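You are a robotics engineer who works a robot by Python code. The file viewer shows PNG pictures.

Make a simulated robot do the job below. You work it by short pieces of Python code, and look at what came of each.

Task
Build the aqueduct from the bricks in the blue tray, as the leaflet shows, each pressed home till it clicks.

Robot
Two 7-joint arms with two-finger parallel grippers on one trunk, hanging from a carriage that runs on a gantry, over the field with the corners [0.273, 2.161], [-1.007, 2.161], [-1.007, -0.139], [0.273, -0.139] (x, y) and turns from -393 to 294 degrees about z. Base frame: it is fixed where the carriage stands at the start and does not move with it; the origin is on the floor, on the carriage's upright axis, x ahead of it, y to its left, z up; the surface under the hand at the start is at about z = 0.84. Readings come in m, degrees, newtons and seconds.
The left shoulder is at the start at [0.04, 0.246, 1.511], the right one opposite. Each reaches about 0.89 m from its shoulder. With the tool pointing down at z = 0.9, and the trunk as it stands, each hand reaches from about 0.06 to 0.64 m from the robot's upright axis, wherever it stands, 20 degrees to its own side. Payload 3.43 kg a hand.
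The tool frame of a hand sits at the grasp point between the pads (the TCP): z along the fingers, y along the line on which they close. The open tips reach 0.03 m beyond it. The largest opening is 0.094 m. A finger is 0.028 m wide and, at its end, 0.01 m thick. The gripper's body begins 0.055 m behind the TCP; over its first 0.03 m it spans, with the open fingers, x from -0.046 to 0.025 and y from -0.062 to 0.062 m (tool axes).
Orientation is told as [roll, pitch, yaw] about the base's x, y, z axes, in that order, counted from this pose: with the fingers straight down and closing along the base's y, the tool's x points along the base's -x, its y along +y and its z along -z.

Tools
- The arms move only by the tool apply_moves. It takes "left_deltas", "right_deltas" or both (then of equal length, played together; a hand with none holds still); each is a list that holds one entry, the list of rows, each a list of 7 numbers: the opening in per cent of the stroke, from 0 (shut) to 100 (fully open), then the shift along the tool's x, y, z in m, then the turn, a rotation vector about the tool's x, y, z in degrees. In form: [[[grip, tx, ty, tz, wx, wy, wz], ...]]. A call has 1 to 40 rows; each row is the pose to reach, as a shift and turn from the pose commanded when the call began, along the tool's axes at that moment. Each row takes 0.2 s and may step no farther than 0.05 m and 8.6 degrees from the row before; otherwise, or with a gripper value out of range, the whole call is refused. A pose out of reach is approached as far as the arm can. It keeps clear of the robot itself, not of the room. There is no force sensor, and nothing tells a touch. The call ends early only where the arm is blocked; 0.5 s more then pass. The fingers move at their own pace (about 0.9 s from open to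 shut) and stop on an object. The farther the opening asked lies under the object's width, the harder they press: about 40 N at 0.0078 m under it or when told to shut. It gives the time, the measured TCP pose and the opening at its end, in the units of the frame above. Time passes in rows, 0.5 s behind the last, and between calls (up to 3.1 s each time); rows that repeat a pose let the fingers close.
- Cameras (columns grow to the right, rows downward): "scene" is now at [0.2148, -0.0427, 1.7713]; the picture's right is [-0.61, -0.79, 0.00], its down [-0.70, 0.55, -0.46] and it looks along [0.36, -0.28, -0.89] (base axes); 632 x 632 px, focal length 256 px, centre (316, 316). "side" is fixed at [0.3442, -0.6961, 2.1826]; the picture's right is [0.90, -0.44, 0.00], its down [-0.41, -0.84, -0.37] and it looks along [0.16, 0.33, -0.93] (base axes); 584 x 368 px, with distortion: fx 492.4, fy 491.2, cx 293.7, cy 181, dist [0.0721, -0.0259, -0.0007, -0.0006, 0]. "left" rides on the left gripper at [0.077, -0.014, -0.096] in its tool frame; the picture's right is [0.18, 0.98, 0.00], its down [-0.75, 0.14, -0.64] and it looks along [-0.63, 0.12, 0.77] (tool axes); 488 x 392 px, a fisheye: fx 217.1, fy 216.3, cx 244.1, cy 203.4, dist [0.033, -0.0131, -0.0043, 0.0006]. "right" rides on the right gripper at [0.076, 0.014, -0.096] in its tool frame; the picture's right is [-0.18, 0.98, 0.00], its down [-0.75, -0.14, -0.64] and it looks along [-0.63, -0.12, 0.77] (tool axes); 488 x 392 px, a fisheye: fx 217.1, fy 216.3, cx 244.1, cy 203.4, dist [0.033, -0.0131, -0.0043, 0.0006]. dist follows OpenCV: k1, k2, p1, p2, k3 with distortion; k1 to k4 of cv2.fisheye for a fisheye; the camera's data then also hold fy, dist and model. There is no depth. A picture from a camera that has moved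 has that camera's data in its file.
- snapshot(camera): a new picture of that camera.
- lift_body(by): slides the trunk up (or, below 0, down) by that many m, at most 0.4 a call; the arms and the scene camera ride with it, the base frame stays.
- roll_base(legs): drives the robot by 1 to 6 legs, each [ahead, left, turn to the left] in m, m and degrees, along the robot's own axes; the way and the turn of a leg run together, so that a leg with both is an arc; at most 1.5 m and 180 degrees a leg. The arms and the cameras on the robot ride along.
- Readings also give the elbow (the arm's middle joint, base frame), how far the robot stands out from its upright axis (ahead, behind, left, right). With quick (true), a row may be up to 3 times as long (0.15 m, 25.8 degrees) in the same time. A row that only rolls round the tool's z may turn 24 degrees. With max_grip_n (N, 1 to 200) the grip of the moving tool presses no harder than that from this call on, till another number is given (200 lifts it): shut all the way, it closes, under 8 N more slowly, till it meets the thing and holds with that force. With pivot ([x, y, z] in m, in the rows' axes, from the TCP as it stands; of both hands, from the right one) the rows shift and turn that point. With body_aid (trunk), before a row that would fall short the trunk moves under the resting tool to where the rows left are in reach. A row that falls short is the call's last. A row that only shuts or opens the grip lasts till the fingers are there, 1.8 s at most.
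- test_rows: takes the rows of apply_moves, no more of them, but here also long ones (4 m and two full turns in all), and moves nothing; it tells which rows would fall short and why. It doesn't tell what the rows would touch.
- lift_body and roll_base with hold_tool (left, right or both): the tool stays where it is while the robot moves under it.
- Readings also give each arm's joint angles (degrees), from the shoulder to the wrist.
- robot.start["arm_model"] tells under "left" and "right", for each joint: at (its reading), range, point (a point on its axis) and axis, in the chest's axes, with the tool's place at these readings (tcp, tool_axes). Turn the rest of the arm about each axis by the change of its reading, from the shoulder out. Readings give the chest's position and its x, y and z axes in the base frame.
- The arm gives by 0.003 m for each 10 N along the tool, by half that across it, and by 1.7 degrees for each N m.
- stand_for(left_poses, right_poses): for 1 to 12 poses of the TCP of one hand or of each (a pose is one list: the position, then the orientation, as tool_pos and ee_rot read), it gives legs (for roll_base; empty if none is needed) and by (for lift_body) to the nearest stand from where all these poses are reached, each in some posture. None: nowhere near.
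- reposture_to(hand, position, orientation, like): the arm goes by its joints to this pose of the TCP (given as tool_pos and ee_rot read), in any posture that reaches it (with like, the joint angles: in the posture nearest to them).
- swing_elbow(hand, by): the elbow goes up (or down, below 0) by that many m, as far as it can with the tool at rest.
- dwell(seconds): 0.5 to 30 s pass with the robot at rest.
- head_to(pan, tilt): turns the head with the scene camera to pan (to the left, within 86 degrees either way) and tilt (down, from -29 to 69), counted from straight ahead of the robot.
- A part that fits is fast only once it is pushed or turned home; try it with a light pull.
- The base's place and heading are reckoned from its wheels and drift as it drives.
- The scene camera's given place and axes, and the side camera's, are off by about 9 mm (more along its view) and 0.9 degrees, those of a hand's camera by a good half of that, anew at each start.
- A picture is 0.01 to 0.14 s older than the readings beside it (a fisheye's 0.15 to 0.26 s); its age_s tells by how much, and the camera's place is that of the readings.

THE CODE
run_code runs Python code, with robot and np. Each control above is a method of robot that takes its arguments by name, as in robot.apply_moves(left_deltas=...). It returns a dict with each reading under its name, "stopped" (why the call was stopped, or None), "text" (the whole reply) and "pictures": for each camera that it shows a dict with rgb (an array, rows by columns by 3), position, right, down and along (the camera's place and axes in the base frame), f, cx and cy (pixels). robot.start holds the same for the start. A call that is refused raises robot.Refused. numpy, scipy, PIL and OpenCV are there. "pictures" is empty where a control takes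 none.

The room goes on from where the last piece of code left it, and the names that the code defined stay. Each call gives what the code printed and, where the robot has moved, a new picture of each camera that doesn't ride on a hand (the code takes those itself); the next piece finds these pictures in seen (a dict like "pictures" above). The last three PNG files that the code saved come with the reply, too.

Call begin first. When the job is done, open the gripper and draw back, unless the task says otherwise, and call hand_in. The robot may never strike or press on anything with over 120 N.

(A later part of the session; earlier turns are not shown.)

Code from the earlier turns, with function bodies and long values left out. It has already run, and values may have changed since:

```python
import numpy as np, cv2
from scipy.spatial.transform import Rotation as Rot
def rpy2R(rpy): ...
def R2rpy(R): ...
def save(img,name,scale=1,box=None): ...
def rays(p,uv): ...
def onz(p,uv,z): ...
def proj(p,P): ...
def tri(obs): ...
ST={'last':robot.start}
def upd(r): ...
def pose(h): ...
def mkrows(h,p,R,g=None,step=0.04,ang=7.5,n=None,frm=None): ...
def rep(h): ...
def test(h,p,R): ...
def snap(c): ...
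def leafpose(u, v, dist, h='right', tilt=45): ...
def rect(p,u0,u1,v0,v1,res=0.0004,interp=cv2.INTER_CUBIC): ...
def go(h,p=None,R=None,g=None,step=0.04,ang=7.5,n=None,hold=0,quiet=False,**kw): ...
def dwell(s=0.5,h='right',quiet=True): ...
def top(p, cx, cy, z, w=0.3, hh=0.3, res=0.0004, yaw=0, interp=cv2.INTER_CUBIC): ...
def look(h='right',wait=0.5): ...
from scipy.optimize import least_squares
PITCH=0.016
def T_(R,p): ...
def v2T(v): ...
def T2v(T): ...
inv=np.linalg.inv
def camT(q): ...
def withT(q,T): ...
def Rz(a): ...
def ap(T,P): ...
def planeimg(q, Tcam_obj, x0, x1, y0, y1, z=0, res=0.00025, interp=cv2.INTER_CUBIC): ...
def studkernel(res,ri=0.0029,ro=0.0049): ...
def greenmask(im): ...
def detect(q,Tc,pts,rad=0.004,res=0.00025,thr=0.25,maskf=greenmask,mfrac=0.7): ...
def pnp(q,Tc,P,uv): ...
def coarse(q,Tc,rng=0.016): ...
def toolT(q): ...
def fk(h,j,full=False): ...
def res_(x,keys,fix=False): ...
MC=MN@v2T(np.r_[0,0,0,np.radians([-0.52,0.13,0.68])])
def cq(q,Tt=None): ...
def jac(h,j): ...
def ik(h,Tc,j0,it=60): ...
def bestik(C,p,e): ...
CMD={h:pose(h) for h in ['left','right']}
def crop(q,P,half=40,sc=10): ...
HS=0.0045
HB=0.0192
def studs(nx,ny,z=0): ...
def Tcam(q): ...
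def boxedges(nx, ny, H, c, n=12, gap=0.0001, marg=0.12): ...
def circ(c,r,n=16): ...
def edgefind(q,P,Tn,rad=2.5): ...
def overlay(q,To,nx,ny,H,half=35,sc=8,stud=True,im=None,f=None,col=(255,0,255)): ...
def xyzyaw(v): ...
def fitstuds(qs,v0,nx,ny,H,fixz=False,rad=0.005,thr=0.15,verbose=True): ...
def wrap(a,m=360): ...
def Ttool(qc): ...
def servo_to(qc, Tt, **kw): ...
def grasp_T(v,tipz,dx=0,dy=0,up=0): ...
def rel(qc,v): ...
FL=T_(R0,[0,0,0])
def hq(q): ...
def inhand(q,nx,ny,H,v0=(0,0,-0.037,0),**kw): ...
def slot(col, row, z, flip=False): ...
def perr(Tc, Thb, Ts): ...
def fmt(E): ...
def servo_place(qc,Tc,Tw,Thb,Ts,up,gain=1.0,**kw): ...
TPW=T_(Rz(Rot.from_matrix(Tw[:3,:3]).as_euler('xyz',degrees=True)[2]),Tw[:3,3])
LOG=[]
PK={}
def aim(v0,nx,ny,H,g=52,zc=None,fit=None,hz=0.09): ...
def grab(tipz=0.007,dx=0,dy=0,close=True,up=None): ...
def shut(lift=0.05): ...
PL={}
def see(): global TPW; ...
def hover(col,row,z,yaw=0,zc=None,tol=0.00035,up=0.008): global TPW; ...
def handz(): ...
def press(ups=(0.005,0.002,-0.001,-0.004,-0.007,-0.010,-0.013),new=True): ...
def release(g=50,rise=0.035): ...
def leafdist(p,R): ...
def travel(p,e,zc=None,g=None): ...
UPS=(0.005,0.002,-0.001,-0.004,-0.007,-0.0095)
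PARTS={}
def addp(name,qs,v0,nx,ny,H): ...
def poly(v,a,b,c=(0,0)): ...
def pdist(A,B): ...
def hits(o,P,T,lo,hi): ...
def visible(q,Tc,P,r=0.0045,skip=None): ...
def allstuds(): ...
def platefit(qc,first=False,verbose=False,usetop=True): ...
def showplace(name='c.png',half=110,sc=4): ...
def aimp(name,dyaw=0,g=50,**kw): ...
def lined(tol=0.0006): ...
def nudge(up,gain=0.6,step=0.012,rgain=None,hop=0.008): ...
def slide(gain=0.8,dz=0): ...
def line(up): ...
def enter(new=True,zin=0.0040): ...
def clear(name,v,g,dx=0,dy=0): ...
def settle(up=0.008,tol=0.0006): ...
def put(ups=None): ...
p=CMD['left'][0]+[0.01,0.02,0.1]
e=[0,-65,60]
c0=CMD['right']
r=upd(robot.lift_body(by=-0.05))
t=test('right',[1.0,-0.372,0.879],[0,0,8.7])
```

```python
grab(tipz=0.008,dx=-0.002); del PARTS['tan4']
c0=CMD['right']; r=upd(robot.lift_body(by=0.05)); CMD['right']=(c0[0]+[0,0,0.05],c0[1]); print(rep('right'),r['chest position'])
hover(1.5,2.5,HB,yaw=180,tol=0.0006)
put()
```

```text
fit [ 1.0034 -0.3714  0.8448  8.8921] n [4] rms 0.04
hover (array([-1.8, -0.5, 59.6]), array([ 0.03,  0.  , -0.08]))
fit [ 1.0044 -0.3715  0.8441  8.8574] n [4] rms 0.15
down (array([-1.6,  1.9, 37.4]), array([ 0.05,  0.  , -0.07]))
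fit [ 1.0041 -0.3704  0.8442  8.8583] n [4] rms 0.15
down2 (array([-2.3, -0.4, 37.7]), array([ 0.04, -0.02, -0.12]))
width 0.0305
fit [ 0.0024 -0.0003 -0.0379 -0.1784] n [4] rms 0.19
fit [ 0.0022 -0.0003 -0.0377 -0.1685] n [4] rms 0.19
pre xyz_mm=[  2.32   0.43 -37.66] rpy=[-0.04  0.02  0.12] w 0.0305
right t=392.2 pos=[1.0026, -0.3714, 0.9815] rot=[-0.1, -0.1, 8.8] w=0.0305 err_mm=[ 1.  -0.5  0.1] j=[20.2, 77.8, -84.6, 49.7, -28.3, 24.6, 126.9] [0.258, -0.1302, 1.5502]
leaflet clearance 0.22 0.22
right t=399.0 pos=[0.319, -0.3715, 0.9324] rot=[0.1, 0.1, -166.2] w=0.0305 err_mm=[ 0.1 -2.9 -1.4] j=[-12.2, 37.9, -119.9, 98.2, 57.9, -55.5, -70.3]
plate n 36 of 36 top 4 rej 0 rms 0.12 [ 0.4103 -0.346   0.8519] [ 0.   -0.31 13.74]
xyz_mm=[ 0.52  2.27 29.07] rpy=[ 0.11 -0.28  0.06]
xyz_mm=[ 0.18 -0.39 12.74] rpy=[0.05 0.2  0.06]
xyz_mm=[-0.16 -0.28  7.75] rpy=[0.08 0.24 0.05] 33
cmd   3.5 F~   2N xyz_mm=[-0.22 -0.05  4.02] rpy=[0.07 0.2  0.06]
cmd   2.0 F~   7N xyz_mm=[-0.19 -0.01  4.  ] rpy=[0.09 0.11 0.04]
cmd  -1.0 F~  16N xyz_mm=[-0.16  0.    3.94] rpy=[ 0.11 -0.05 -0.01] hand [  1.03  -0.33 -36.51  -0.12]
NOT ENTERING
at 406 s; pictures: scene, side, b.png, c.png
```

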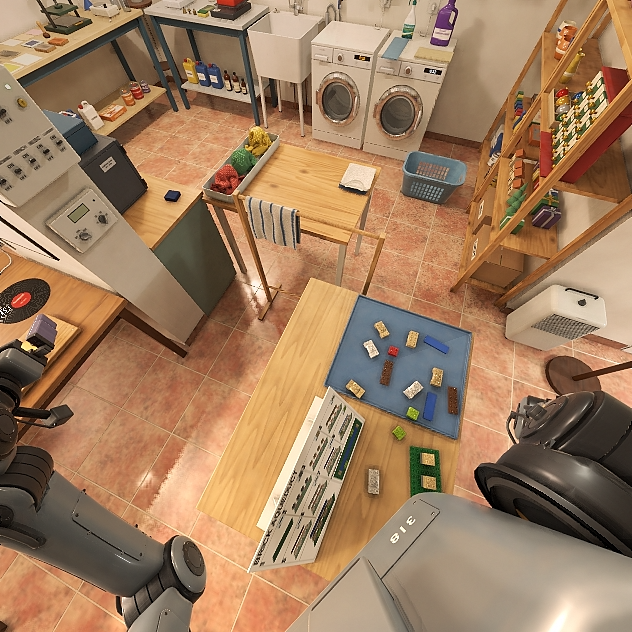

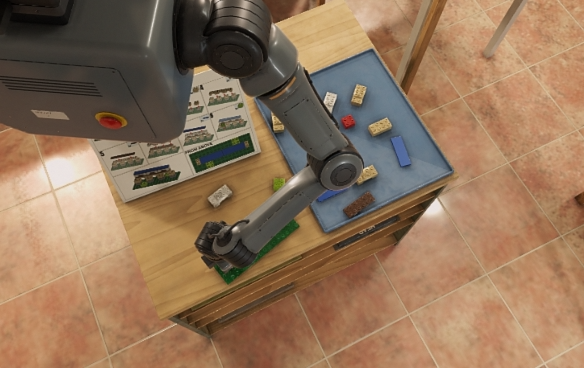

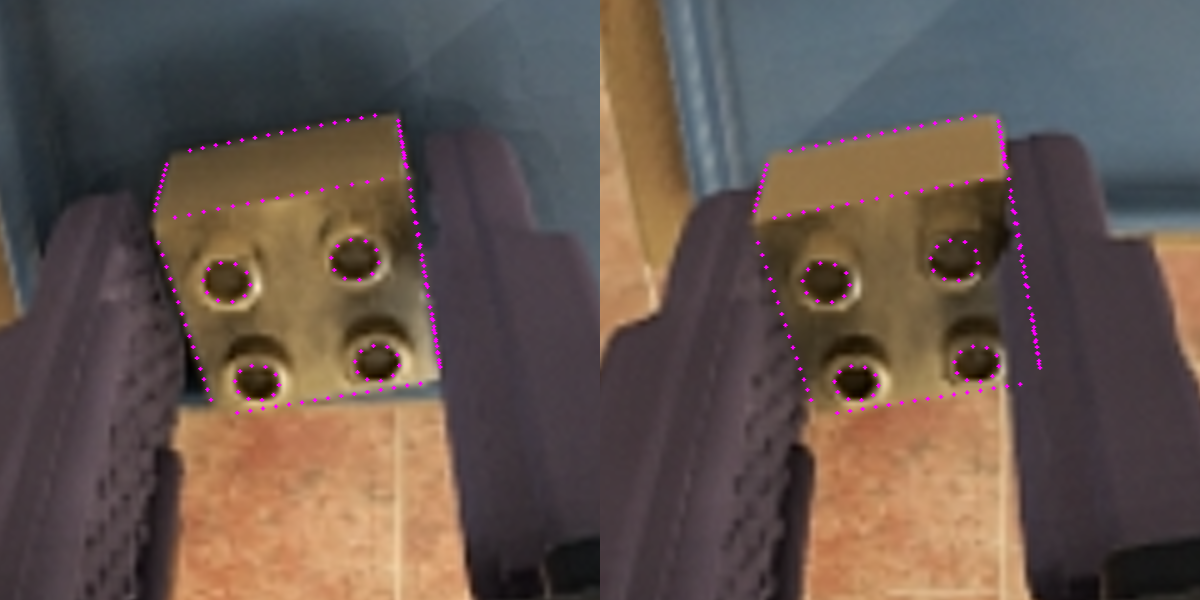

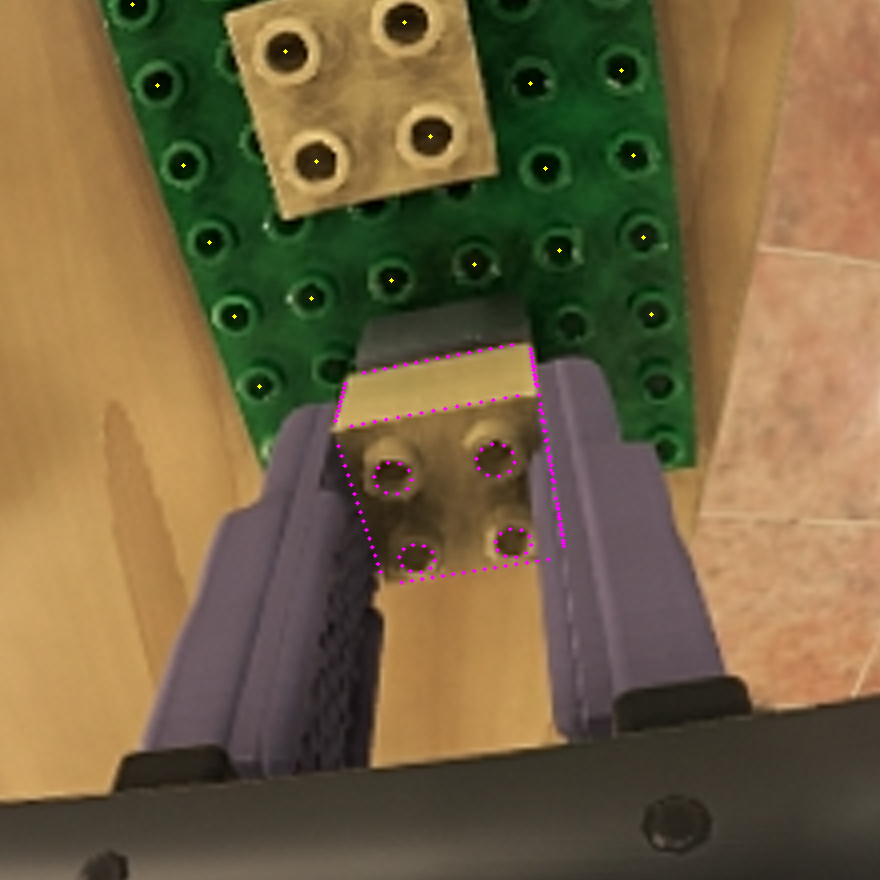

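```python
go('right',PL['p0']+[0,0,0.003-PL['z0']],step=0.002,quiet=True); E=see(); line(0.003)
def fingermask(q,P):
    # True where the points (in q's frame) are not hidden by the fingers or the gripper's body
    Th=Tcam(q)@inv(FL@MC); o=np.array(q['position']); w=q['w']/2; ok=np.ones(len(P),bool)
    for s in(-1,1):
        y=sorted([s*(w-0.0012),s*(w+0.011)]); ok&=~hits(o,o+(P-o)*1.02,Th,[-0.0155,y[0],-0.031],[0.0155,y[1],0.06])
        y=sorted([s*(w-0.002),s*(w+0.018)]); ok&=~hits(o,P,Th,[-0.017,y[0],-0.012],[0.017,y[1],0.06])
    ok&=~hits(o,P,Th,[-0.028,-0.07,0.052],[0.05,0.07,0.2])
    uv=proj(q,P); return ok&(uv[:,1]>3)&(np.hypot(uv[:,0]-244,uv[:,1]-200)<236)
def fitedges(qs,v0,nx,ny,H,fixz=False,rad=0.003,verbose=True,stud=False,skip=(),free6=False,dbg=False):
    v=np.array(v0,float)
    for it,rp in enumerate([max(2,rad/0.0007),2,1.3,1.3]):
        obs=[]
        for q in qs:
            T=xyzyaw(v); c=ap(inv(T),q['position']); Es=[e for e in boxedges(nx,ny,H,c) if e[2] not in skip]
            # drop edges that lie within 2.5 px of their partner
            a,b=nx*0.008,ny*0.008
            keep=[]
            for e in Es:
                if e[2][0]=='b' or (e[2][0]=='t' and any(k[2]=='b'+e[2][1:] for k in Es)):
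                    m=e[0][len(e[0])//2].copy(); t=e[1][0]; u=proj(q,ap(T,[[m[0],m[1],0],[m[0],m[1],H],np.r_[m[:2],0]+t*0.001])); tt=u[2]-u[0]; tt/=np.linalg.norm(tt)
                    if abs(tt[0]*(u[1]-u[0])[1]-tt[1]*(u[1]-u[0])[0])<2.5: continue
                keep.append(e)
            P=np.vstack([e[0] for e in keep]); Tn=np.vstack([e[1] for e in keep]); nm=np.concatenate([[e[2]]*len(e[0]) for e in keep])
            vis=fingermask(q,ap(T,P))
            if stud:
                for s_ in studs(nx,ny,H):
                    vis&=~hits(c,P,T_(np.eye(3),s_),[-0.0052,-0.0052,0],[0.0052,0.0052,HS+0.0006])
            P,Tn,nm=P[vis],Tn[vis],nm[vis]
            uv,n,ok,gm=edgefind(q,ap(T,P),Tn@T[:3,:3].T,rp); obs.append((q,P[ok],uv[ok],n[ok],np.minimum(gm[ok]/25,1),nm[ok]))
        def f(x):
            x=x.copy()
            if fixz: x[2]=v0[2]
            return np.concatenate([((proj(q,ap(xyzyaw(x),P))-uv)*n).sum(1)*w for q,P,uv,n,w,nm in obs])
        s=least_squares(f,v,loss='cauchy',f_scale=0.35 if it else 0.8,x_scale=[1e-3,1e-3,1e-3,1]); v=s.x.copy()
        if fixz: v[2]=v0[2]
    if verbose: print('efit',np.round(v,4),'n',len(s.fun),'med',np.round(np.median(np.abs(s.fun)),2))
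    if dbg:
        nm=np.concatenate([o[5] for o in obs]); print({k:(int((nm==k).sum()),round(float(np.median(s.fun[nm==k])),2)) for k in np.unique(nm).tolist()})
    return v
v0=[0.002,-0.0002,-0.0373,0]
for q in [PK['hq'],PL['q']]:
    fitedges([hq(q)],v0,2,2,HB,stud=True,dbg=True); fitedges([hq(q)],v0,2,2,HB,stud=True,fixz=True,dbg=True); fitstuds([hq(q)],v0,2,2,HB,fixz=True)
fitedges([hq(PK['q'])],[0.002,0.0004,-0.0373,0],2,2,HB,stud=True,dbg=True)
print('first grey: true x=-0.23, y=-0.05, z=-37.45'); 
for q in LOG[:2]: fitedges([hq(q)],[0,0,-0.03745,0],2,2,HB,stud=True,dbg=True); fitedges([hq(q)],[0,0,-0.03745,0],2,2,HB,stud=True,fixz=True)
save(overlay(hq(PL['q']),xyzyaw(v0),2,2,HB,45,10),'a.png')
```

```text
cmd   3.0 F~  -5N xyz_mm=[ 0.55 -0.04  1.39] rpy=[-0.01  0.2   0.03]
efit [-0.0029 -0.0661 -0.033  -1.4397] n 34 med 0.18
{'b+y': (3, 0.1), 'b-x': (8, -0.01), 't+x': (2, 0.02), 't+y': (2, -0.12), 't-x': (8, 0.21), 't-y': (1, -0.39), 'v-+': (5, -0.05), 'v--': (5, 0.13)}
efit [ 0.0024 -0.0245 -0.0373  1.1345] n 30 med 0.23
{'b+y': (6, 0.36), 'b-x': (4, -0.1), 't+x': (1, -0.03), 't+y': (10, 0.14), 't-x': (1, 0.36), 't-y': (1, -0.43), 'v++': (7, -0.16)}
fit [ 0.002  -0.0003 -0.0373 -0.186 ] n [4] rms 0.21
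efit [-0.008  -0.0987 -0.0254  1.6167] n 1 med 0.0
{'v--': (1, -0.0)}
efit [ 0.0017 -0.0286 -0.0373 -3.4662] n 36 med 0.26
{'b+y': (7, 0.02), 'b-x': (8, 0.04), 't+y': (12, -0.01), 't-x': (1, -0.27), 'v++': (7, 0.01), 'v--': (1, -0.34)}
fit [ 0.0015 -0.0004 -0.0373 -0.0772] n [4] rms 0.25
efit [ 0.0025  0.0004 -0.0378 -0.3978] n 72 med 0.1
{'b-x': (15, 0.03), 't+x': (3, -0.31), 't-x': (12, 0.03), 't-y': (15, -0.05), 'v++': (9, 0.03), 'v-+': (9, -0.08), 'v--': (9, 0.08)}
first grey: true x=-0.23, y=-0.05, z=-37.45
efit [ 0.0004 -0.0003 -0.0385 -0.7165] n 36 med 0.18
{'b-x': (15, 0.06), 't+x': (3, -0.2), 't-x': (12, 0.03), 'v-+': (3, -0.15), 'v--': (3, 0.23)}
efit [ 0.     -0.0001 -0.0374 -0.575 ] n 36 med 0.17
efit [ 0.0005 -0.0003 -0.0385 -0.7506] n 34 med 0.11
{'b-x': (15, 0.04), 't+x': (3, -0.15), 't-x': (10, 0.02), 'v-+': (3, -0.09), 'v--': (3, 0.19)}
efit [ 0.     -0.0001 -0.0374 -0.4081] n 34 med 0.08
at 408 s; pictures: scene, side, a.png
```

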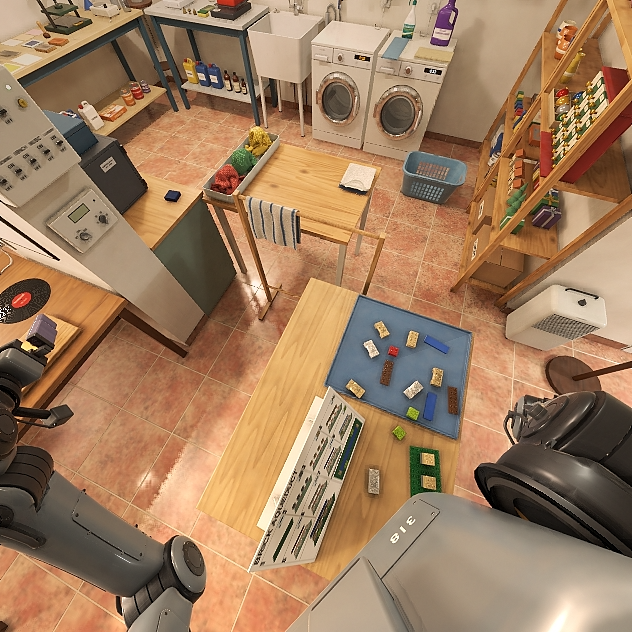

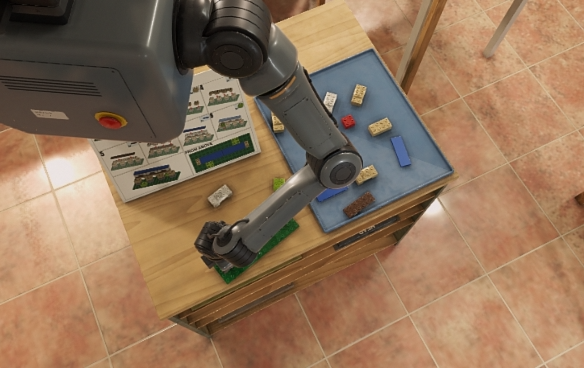

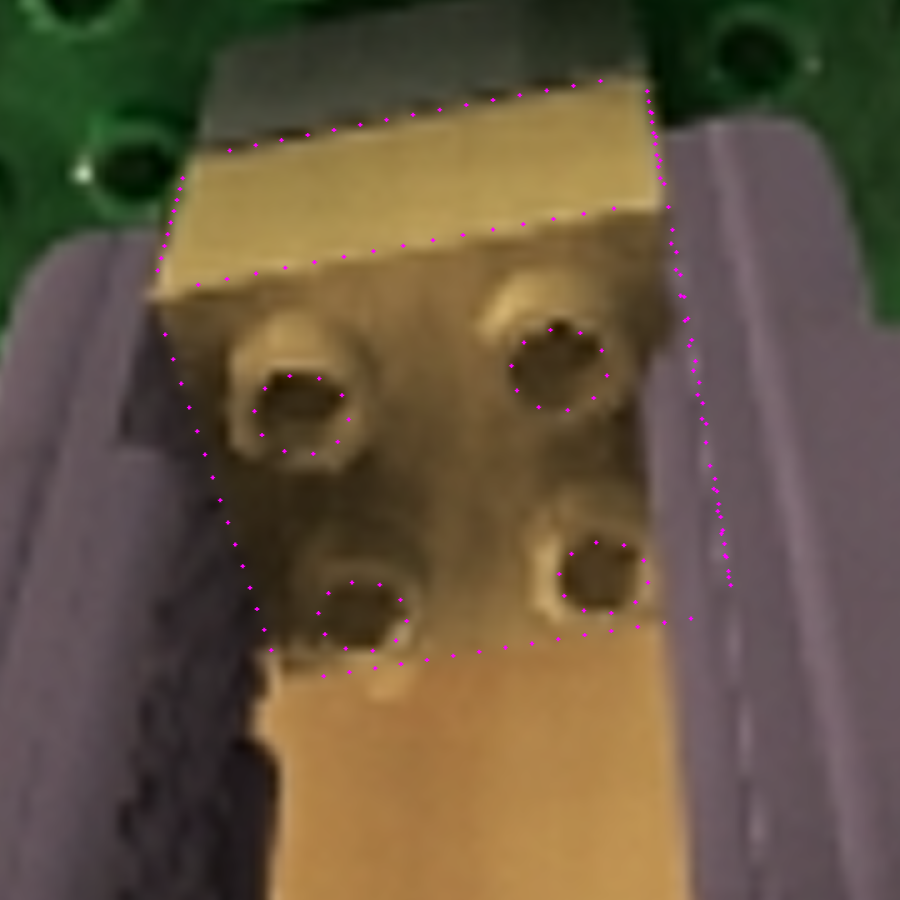

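```python
ok=press((0.0,-0.004,-0.007,-0.0095),new=False)
if ok and abs(PL['E'][2,3])<0.0012: release()
def slide(gain=0.8,dz=0,tgt=(0,0)):
    E=PL['E']; d=(PL['Tw']@PL['Ts'])[:3,:3]@np.r_[(np.array(tgt)-E[:2,3])*gain,0]; d[2]=0
    PL['p0']=PL['p0']+d; go('right',CMD['right'][0]+d+[0,0,dz],quiet=True); return see()
def enter(new=True,zin=0.0038):
    if new: PL['p0']=CMD['right'][0].copy(); PL['z0']=PL['E'][2,3]
    up=0.003
    go('right',PL['p0']+[0,0,up-PL['z0']],step=0.002,quiet=True); E=see(); line(up)
    if E[2,3]<zin: return True
    for tgt in [(0,0),(0.0006,0),(-0.0006,0),(0,0.0005),(0,-0.0005)]:
        for i in range(2):
            if np.abs(E[:2,3]-tgt).max()<0.00022: break
            z1=E[2,3]; E=slide(0.9,tgt=tgt); line(up)
            if E[2,3]<zin: return True
        if tgt==(0,0):
            z1=E[2,3]; up=0.0015; go('right',PL['p0']+[0,0,up-PL['z0']],quiet=True); E=see(); line(up)
            if E[2,3]<zin or E[2,3]<z1-0.0004: return True
            up=0.0027; go('right',PL['p0']+[0,0,up-PL['z0']],quiet=True); E=see()
    return False
aimp('archA',0,50)
```

```text
cmd   0.0 F~   4N xyz_mm=[ 0.53 -0.03  1.31] rpy=[-0.05  0.14  0.01] hand [  1.01  -0.28 -36.38   0.03]
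cmd  -4.0 F~  12N xyz_mm=[ 0.55 -0.04 -0.31] rpy=[-0.01  0.03  0.01] hand [  1.26  -0.31 -36.72  -0.07]
cmd  -7.0 F~  22N xyz_mm=[ 0.58 -0.05 -0.36] rpy=[ 0.07 -0.09 -0.04] hand [  1.44  -0.38 -37.12   0.14]
cmd  -9.5 F~  30N xyz_mm=[ 0.59 -0.05 -0.37] rpy=[ 0.05 -0.08 -0.06] hand [  1.45  -0.39 -37.11  -0.03]
plate n 36 of 40 top 4 rej 0 rms 0.13 [ 0.4111 -0.3453  0.8517] [ 0.04 -0.25 13.86]
fit [-0.0006 -0.0001  0.0009 -0.334 ] n [4] rms 0.08
fit [-0.0001 -0.0002  0.     -0.3405] n [4] rms 0.1
leaflet clearance 0.185 0.251
right t=423.1 pos=[0.7879, -0.3089, 0.934] rot=[0.0, 0.0, 1.6] w=0.0475 err_mm=[ 0.8 -1.3 -0.5] j=[-2.3, 82.2, -73.8, 92.3, -14.0, -10.0, 148.3]
fit [ 0.7876 -0.3085  0.8445  1.503 ] n [8] rms 0.09
fit [ 0.7875 -0.3085  0.8447  1.495 ] n [8] rms 0.09
clear {}
at 424 s; pictures: scene, side, d.png, a.png
```

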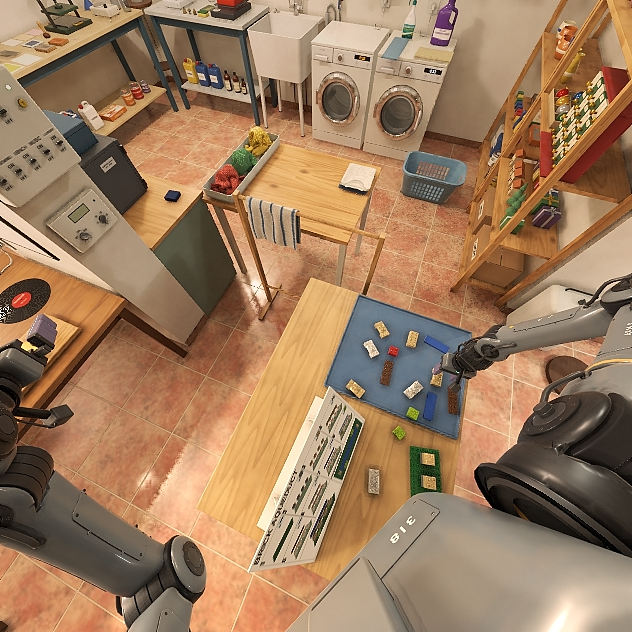

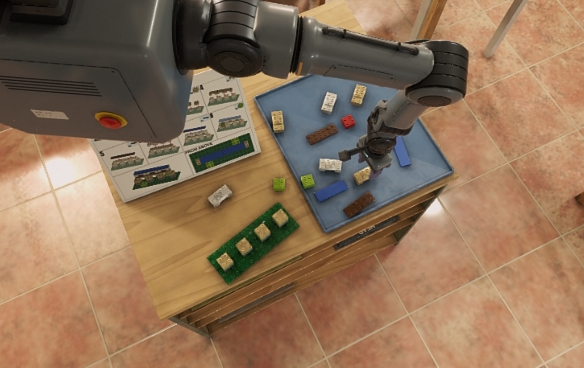

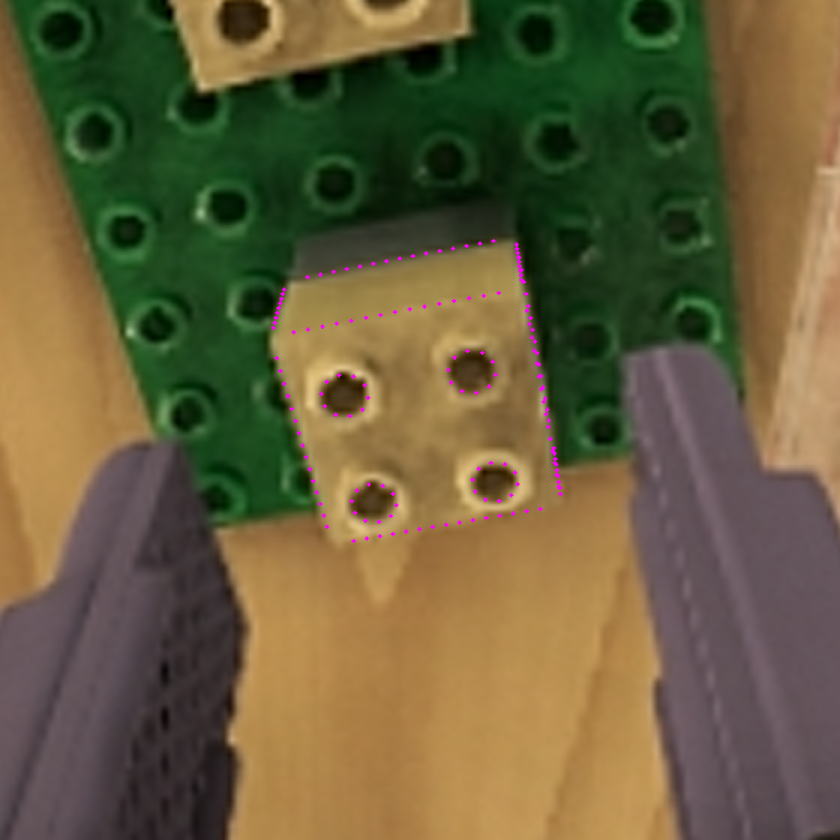

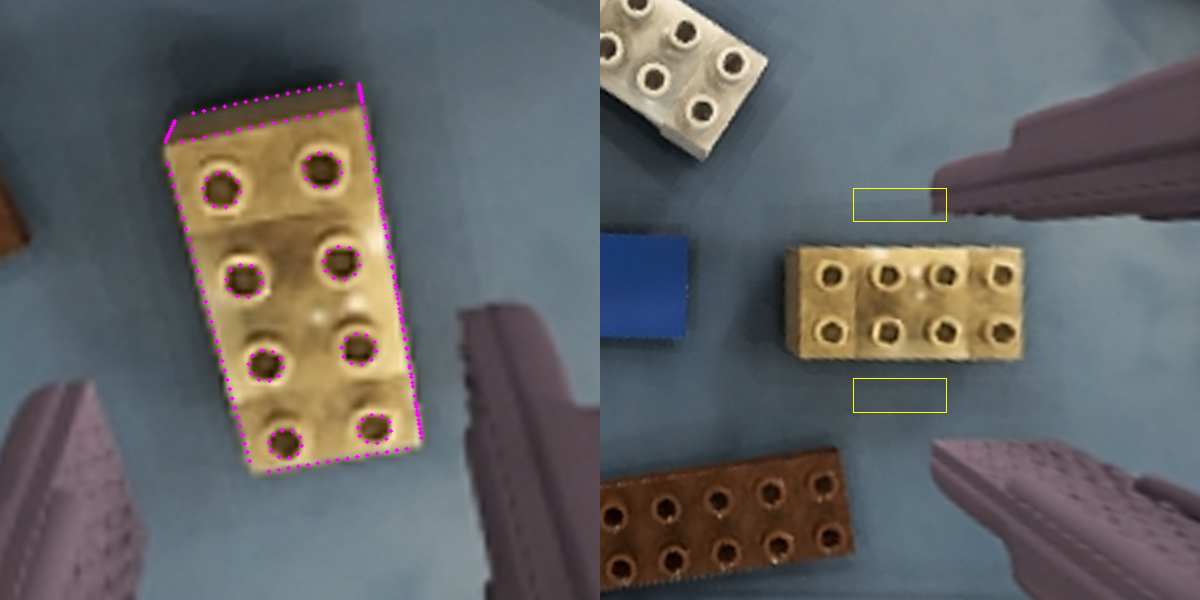

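```python
def hover(col,row,z,yaw=0,zc=None,tol=0.0006,up=0.008,off=(0,0),h0=0.033):
    # off: direction (slot frame) away from an abutting neighbour
    global TPW
    Ts=T_(Rz(yaw),[(col-7.5)*PITCH,(row-2.5)*PITCH,z-HS]); o=np.r_[off,0]
    PL['Ts']=Ts@T_(np.eye(3),o*0.003)
    Tt=TPW@PL['Ts']@T_(np.eye(3),[0,0,h0])@inv(PK['Thb'])@FL; e=R2rpy(Tt[:3,:3]); e[2]=13.4+yaw+wrap(e[2]-13.4-yaw)
    travel(Tt[:3,3],e,zc)
    q=look(); qc=cq(q); Tc,Tw=platefit(qc,True,True); assert np.linalg.norm(Tw[:2,3]-TPW[:2,3])<0.005
    TPW=T_(Rz(Rot.from_matrix(Tw[:3,:3]).as_euler('xyz',degrees=True)[2]),np.r_[Tw[:2,3],0.8514])
    PL.update(q=q,qc=qc,Tc=Tc,Tw=Tw,E=perr(Tc,PK['Thb'],PL['Ts'])); print(fmt(PL['E']))
    if o.any():
        nudge(h0-0.004,0.9); E=see(); print(fmt(E)); assert E[:3,3]@o>-0.0018
    nudge(up+0.002,0.8); E=see(); print(fmt(E))
    PL['Ts']=Ts@T_(np.eye(3),o*0.0006); PL['E']=perr(PL['Tc'],PK['Thb'],PL['Ts'])
    settle(up,tol)
    PL['Ts']=Ts; PL['E']=perr(PL['Tc'],PK['Thb'],Ts); print('final',fmt(PL['E']))
grab(tipz=0.005); del PARTS['archA']
hover(11.5,2.5,2*HB,yaw=0,zc=0.975)
```

```text
fit [ 0.7876 -0.3093  0.8447  1.5374] n [8] rms 0.07
hover (array([ 0.1, -0.5, 57.7]), array([ 0.01, -0.01,  0.08]))
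fit [ 0.7876 -0.3086  0.845   1.3992] n [8] rms 0.12
down (array([-0. ,  0.4, 36. ]), array([0.03, 0.03, 0.19]))
width 0.0306
fit [-0.0003 -0.0001 -0.0358 -0.296 ] n [8] rms 0.18
fit [-0.0001 -0.0001 -0.036  -0.2841] n [8] rms 0.19
pre xyz_mm=[  0.03  -0.39 -36.05] rpy=[-0.03 -0.03 -0.19] w 0.0306
leaflet clearance 0.18 0.18
right t=432.9 pos=[0.4738, -0.3323, 0.9528] rot=[0.2, -0.1, 14.0] w=0.0306 err_mm=[ 1.3 -1.6 -1.5] j=[-16.9, 64.9, -93.5, 115.5, 30.4, -46.9, 114.1]
plate n 35 of 35 top 6 rej 0 rms 0.13 [ 0.4108 -0.3462  0.8517] [-0.02  0.1  13.87]
xyz_mm=[-0.71 -2.03 32.08] rpy=[ 0.19 -0.13 -0.06]
xyz_mm=[ 0.32 -0.51  9.17] rpy=[ 0.22 -0.12 -0.08]
xyz_mm=[-0.95 -0.03  8.77] rpy=[-0.27 -0.12 -0.05] 34
xyz_mm=[-0.84  0.07  7.4 ] rpy=[-0.2  -0.14 -0.07] 34
xyz_mm=[-0.18  1.05  8.09] rpy=[-0.25 -0.15 -0.07] 34
xyz_mm=[ 0.23 -0.61  8.02] rpy=[ 0.3  -0.06 -0.06] 33
xyz_mm=[-0.04  0.74  8.24] rpy=[ 0.28 -0.07 -0.07] 34
xyz_mm=[0.62 0.05 8.45] rpy=[-0.27  0.37 -0.07] 34
final xyz_mm=[0.62 0.05 8.45] rpy=[-0.27  0.37 -0.07]
at 446 s; pictures: scene, side, b.png, c.png
```

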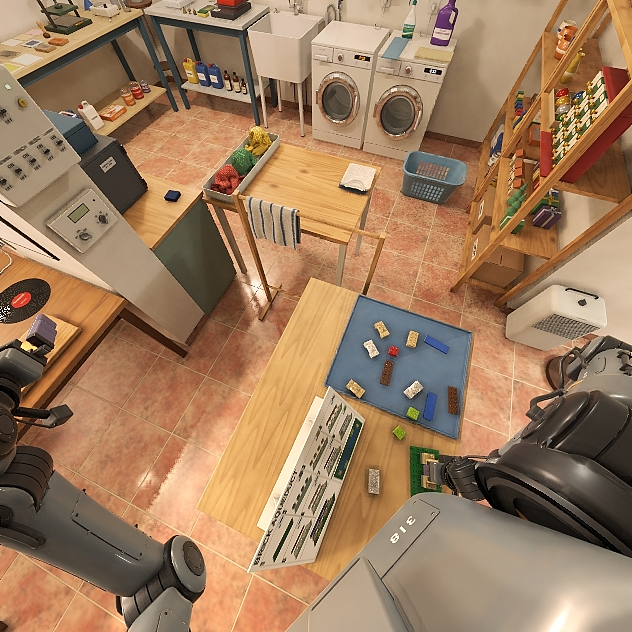

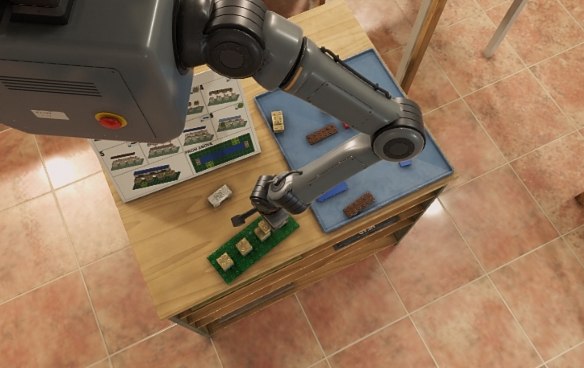

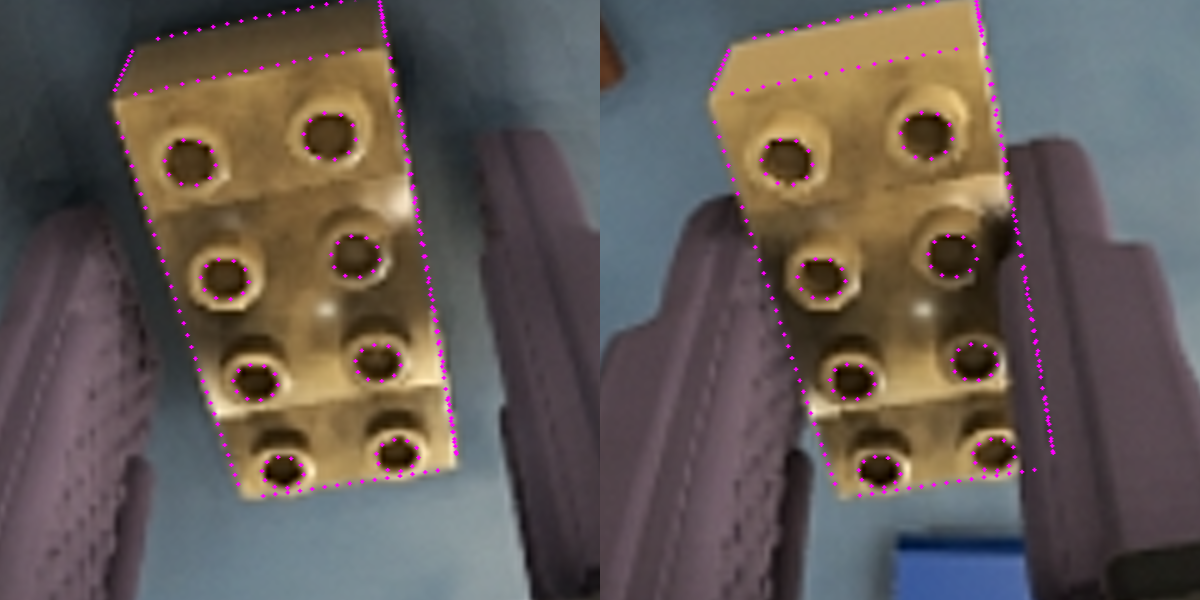

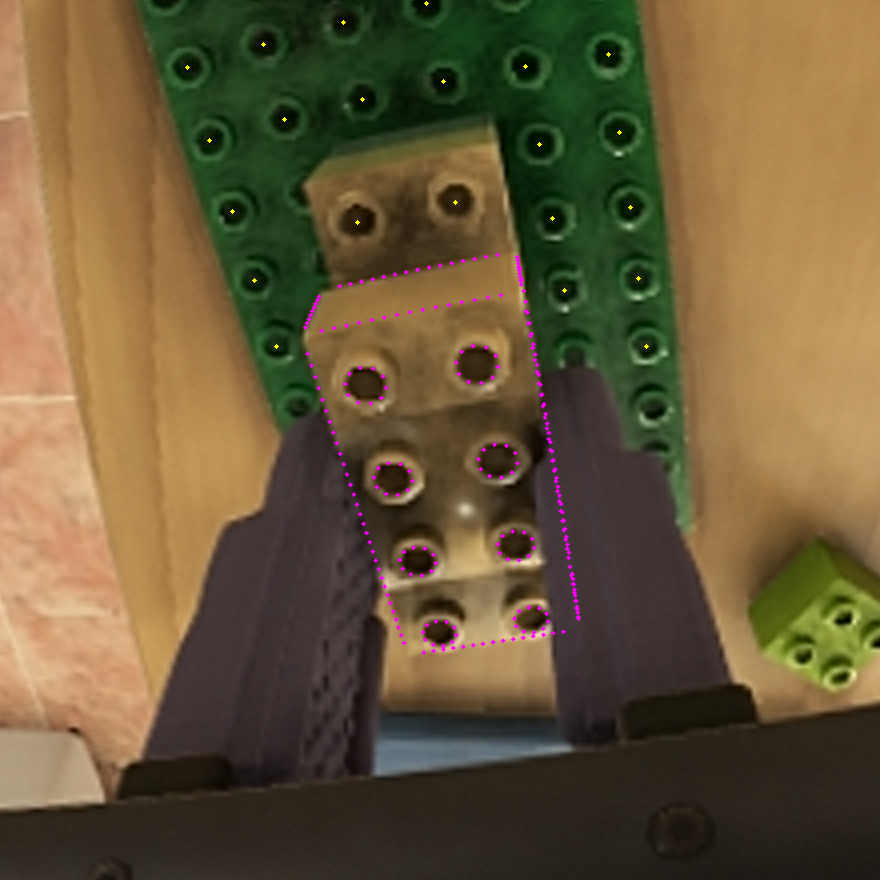

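```python
print(put())
```

```text
cmd   3.0 F~   4N xyz_mm=[ 0.36 -1.05  4.25] rpy=[-0.13  0.18 -0.04]
cmd   3.0 F~   4N xyz_mm=[ 0.37 -1.05  4.22] rpy=[-0.27  0.18 -0.1 ]
cmd   3.0 F~   4N xyz_mm=[ 0.35 -1.03  4.22] rpy=[-0.4   0.15 -0.17]
cmd   1.5 F~   9N xyz_mm=[ 0.33 -0.99  4.18] rpy=[-0.35  0.08 -0.16]
cmd   2.7 F~   1N xyz_mm=[ 0.1  -0.01  3.12] rpy=[-0.38  0.28  0.03]
cmd  -1.0 F~   8N xyz_mm=[ 0.09 -0.04  1.36] rpy=[-0.42  0.37  0.01] hand [ -0.21  -0.15 -35.9   -0.14]
cmd  -4.0 F~  13N xyz_mm=[ 0.11 -0.    0.03] rpy=[-0.34  0.21  0.01] hand [ -0.22  -0.14 -35.89  -0.13]
cmd  -7.0 F~  23N xyz_mm=[ 0.08  0.02 -0.  ] rpy=[-0.36  0.15  0.01] hand [ -0.23  -0.14 -35.86  -0.11]
cmd  -9.5 F~  31N xyz_mm=[ 0.07 -0.01 -0.09] rpy=[-0.33  0.23 -0.01] hand [ -0.29  -0.14 -35.76  -0.09]
plate n 39 of 49 top 6 rej 0 rms 0.15 [ 0.4113 -0.3444  0.852 ] [-0.12  0.02 13.76]
fit [-0.0002  0.0002  0.0006  0.1549] n [8] rms 0.11
fit [0.     0.0001 0.     0.154 ] n [8] rms 0.13
True
at 461 s; pictures: scene, side, d.png
```

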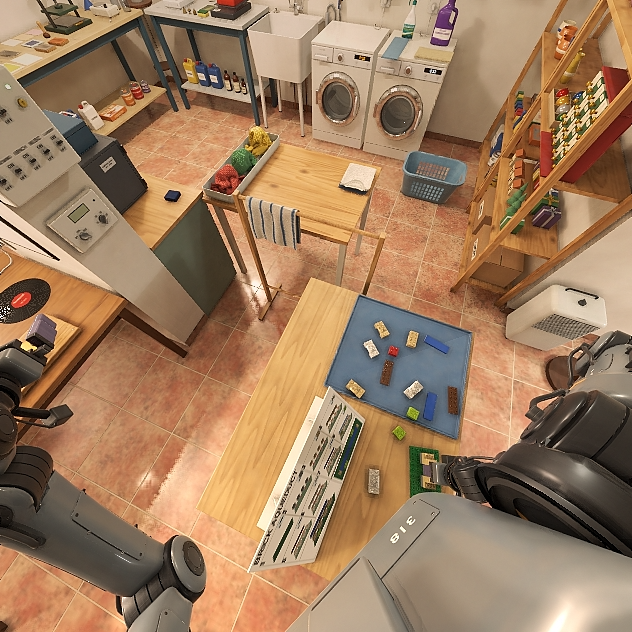

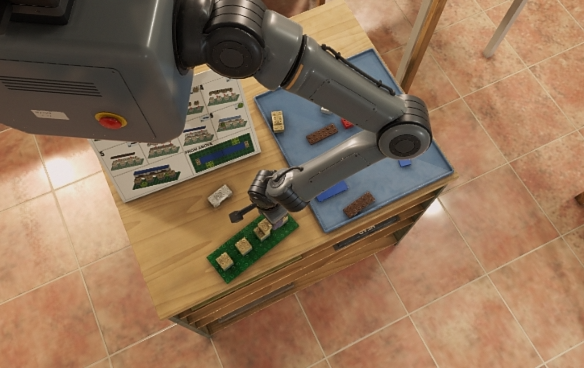

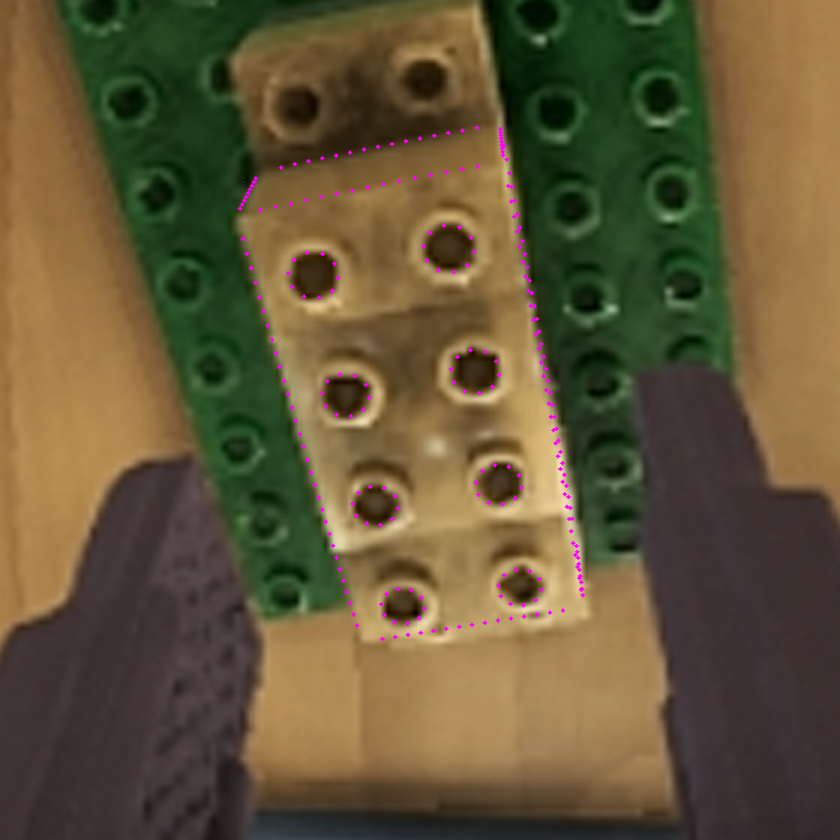

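```python
def slide(gain=0.8,dz=0,tgt=(0,0),lift=0.0):
    E=PL['E']; d=(PL['Tw']@PL['Ts'])[:3,:3]@np.r_[(np.array(tgt)-E[:2,3])*gain,0]; d[2]=0
    PL['p0']=PL['p0']+d; p,R=CMD['right']; p=p+d+[0,0,dz]
    rows=(mkrows('right',p+[0,0,lift],R)*2 if lift else [])+mkrows('right',p,R)
    r=upd(robot.apply_moves(right_deltas=[rows])); CMD['right']=(p,R); assert not r['stopped']
    return see()
def setz(up):
    go('right',PL['p0']+[0,0,up-PL['z0']],step=0.002,quiet=True); PL['up']=up; E=see(); line(up); return E
def enter(new=True,zin=0.0037):
    if new: PL['p0']=CMD['right'][0].copy(); PL['z0']=PL['E'][2,3]
    E=setz(0.0032)
    if E[2,3]<zin: 
        z1=E[2,3]; E=setz(0.001)
        if E[2,3]<z1-0.0003 or E[2,3]<0.0033: return True
        E=setz(0.0032)
    for tgt in [(0,0),(0.0005,0),(-0.0005,0),(0,0.0005),(0,-0.0005)]:
        for i in range(3):
            if np.abs(E[:2,3]-tgt).max()<0.00025: break
            E=slide(0.7,tgt=tgt,lift=0.0012); line(0.0032)
            if E[2,3]<zin: break
        z1=E[2,3]; E=setz(0.001)
        if E[2,3]<0.0033 or E[2,3]<z1-0.0005: return True
        E=setz(0.0032)
    return False
def settle(up=0.008,tol=0.0006):
    for i in range(5):
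        E=PL['E']; a=np.abs(Rot.from_matrix(E[:3,:3]).as_euler('xyz',degrees=True))
        nudge(up,0.55,rgain=0.5 if a.max()>0.3 else 0); E=see(); print(fmt(E),len(PL['qc']['det']))
        a=np.abs(Rot.from_matrix(E[:3,:3]).as_euler('xyz',degrees=True))
        if np.abs(E[:2,3]).max()<tol and a.max()<(0.5 if PK['nx']==2 else 0.38): break
    showplace()
aimp('archB',0,50,zc=0.975)
grab(tipz=0.005); del PARTS['archB']
hover(7.5,2.5,2*HB,yaw=0,zc=0.985,off=(-1,0))
```

```text
leaflet clearance 0.118 0.253
right t=465.2 pos=[0.9, -0.0642, 0.9332] rot=[0.2, -0.1, 45.5] w=0.0468 err_mm=[ 1.2 -0.2 -1.3] j=[32.1, 57.3, -67.6, 61.8, -51.0, -10.6, 98.4]
fit [ 0.8995 -0.0631  0.8445 45.4806] n [8] rms 0.06
fit [ 0.8995 -0.0631  0.8445 45.4816] n [8] rms 0.06
clear {}
fit [ 0.8996 -0.0635  0.8453 45.3922] n [8] rms 0.12
hover (array([-0.3, -0.1, 59.9]), array([ 0.11, -0.11,  0.14]))
fit [ 0.8998 -0.0634  0.8464 45.647 ] n [8] rms 0.09
down (array([-0.6,  0.5, 34.6]), array([-0.32,  0.16, -0.02]))
width 0.0307
fit [ 0.0003 -0.0001 -0.0337 -0.2022] n [8] rms 0.15
fit [ 0.0008 -0.0003 -0.0346 -0.1496] n [8] rms 0.21
pre xyz_mm=[  0.66  -0.34 -34.62] rpy=[ 0.32 -0.16  0.02] w 0.0307
leaflet clearance 0.114 0.199
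right t=476.9 pos=[0.408, -0.3469, 0.9506] rot=[0.1, 0.0, 14.1] w=0.0307 err_mm=[ 0.9 -0.  -2.3] j=[-21.5, 54.9, -97.3, 111.1, 44.6, -48.9, 103.6]
plate n 35 of 36 top 6 rej 0 rms 0.11 [ 0.4108 -0.3449  0.8516] [-0.05  0.14 13.75]
xyz_mm=[-0.37 -3.17 30.76] rpy=[ 0.07 -0.16  0.26]
xyz_mm=[ 0.08 -0.89 30.37] rpy=[ 0.14 -0.15  0.26]
xyz_mm=[-0.56  0.73  9.35] rpy=[ 0.18 -0.17 -0.25]
xyz_mm=[-1.8   0.35  8.61] rpy=[ 0.14 -0.2  -0.28] 34
xyz_mm=[-0.1  -0.35  7.79] rpy=[ 0.14 -0.07 -0.27] 34
final xyz_mm=[-0.7  -0.35  7.79] rpy=[ 0.14 -0.07 -0.27]
at 485 s; pictures: scene, side, a.png, b.png, c.png
```

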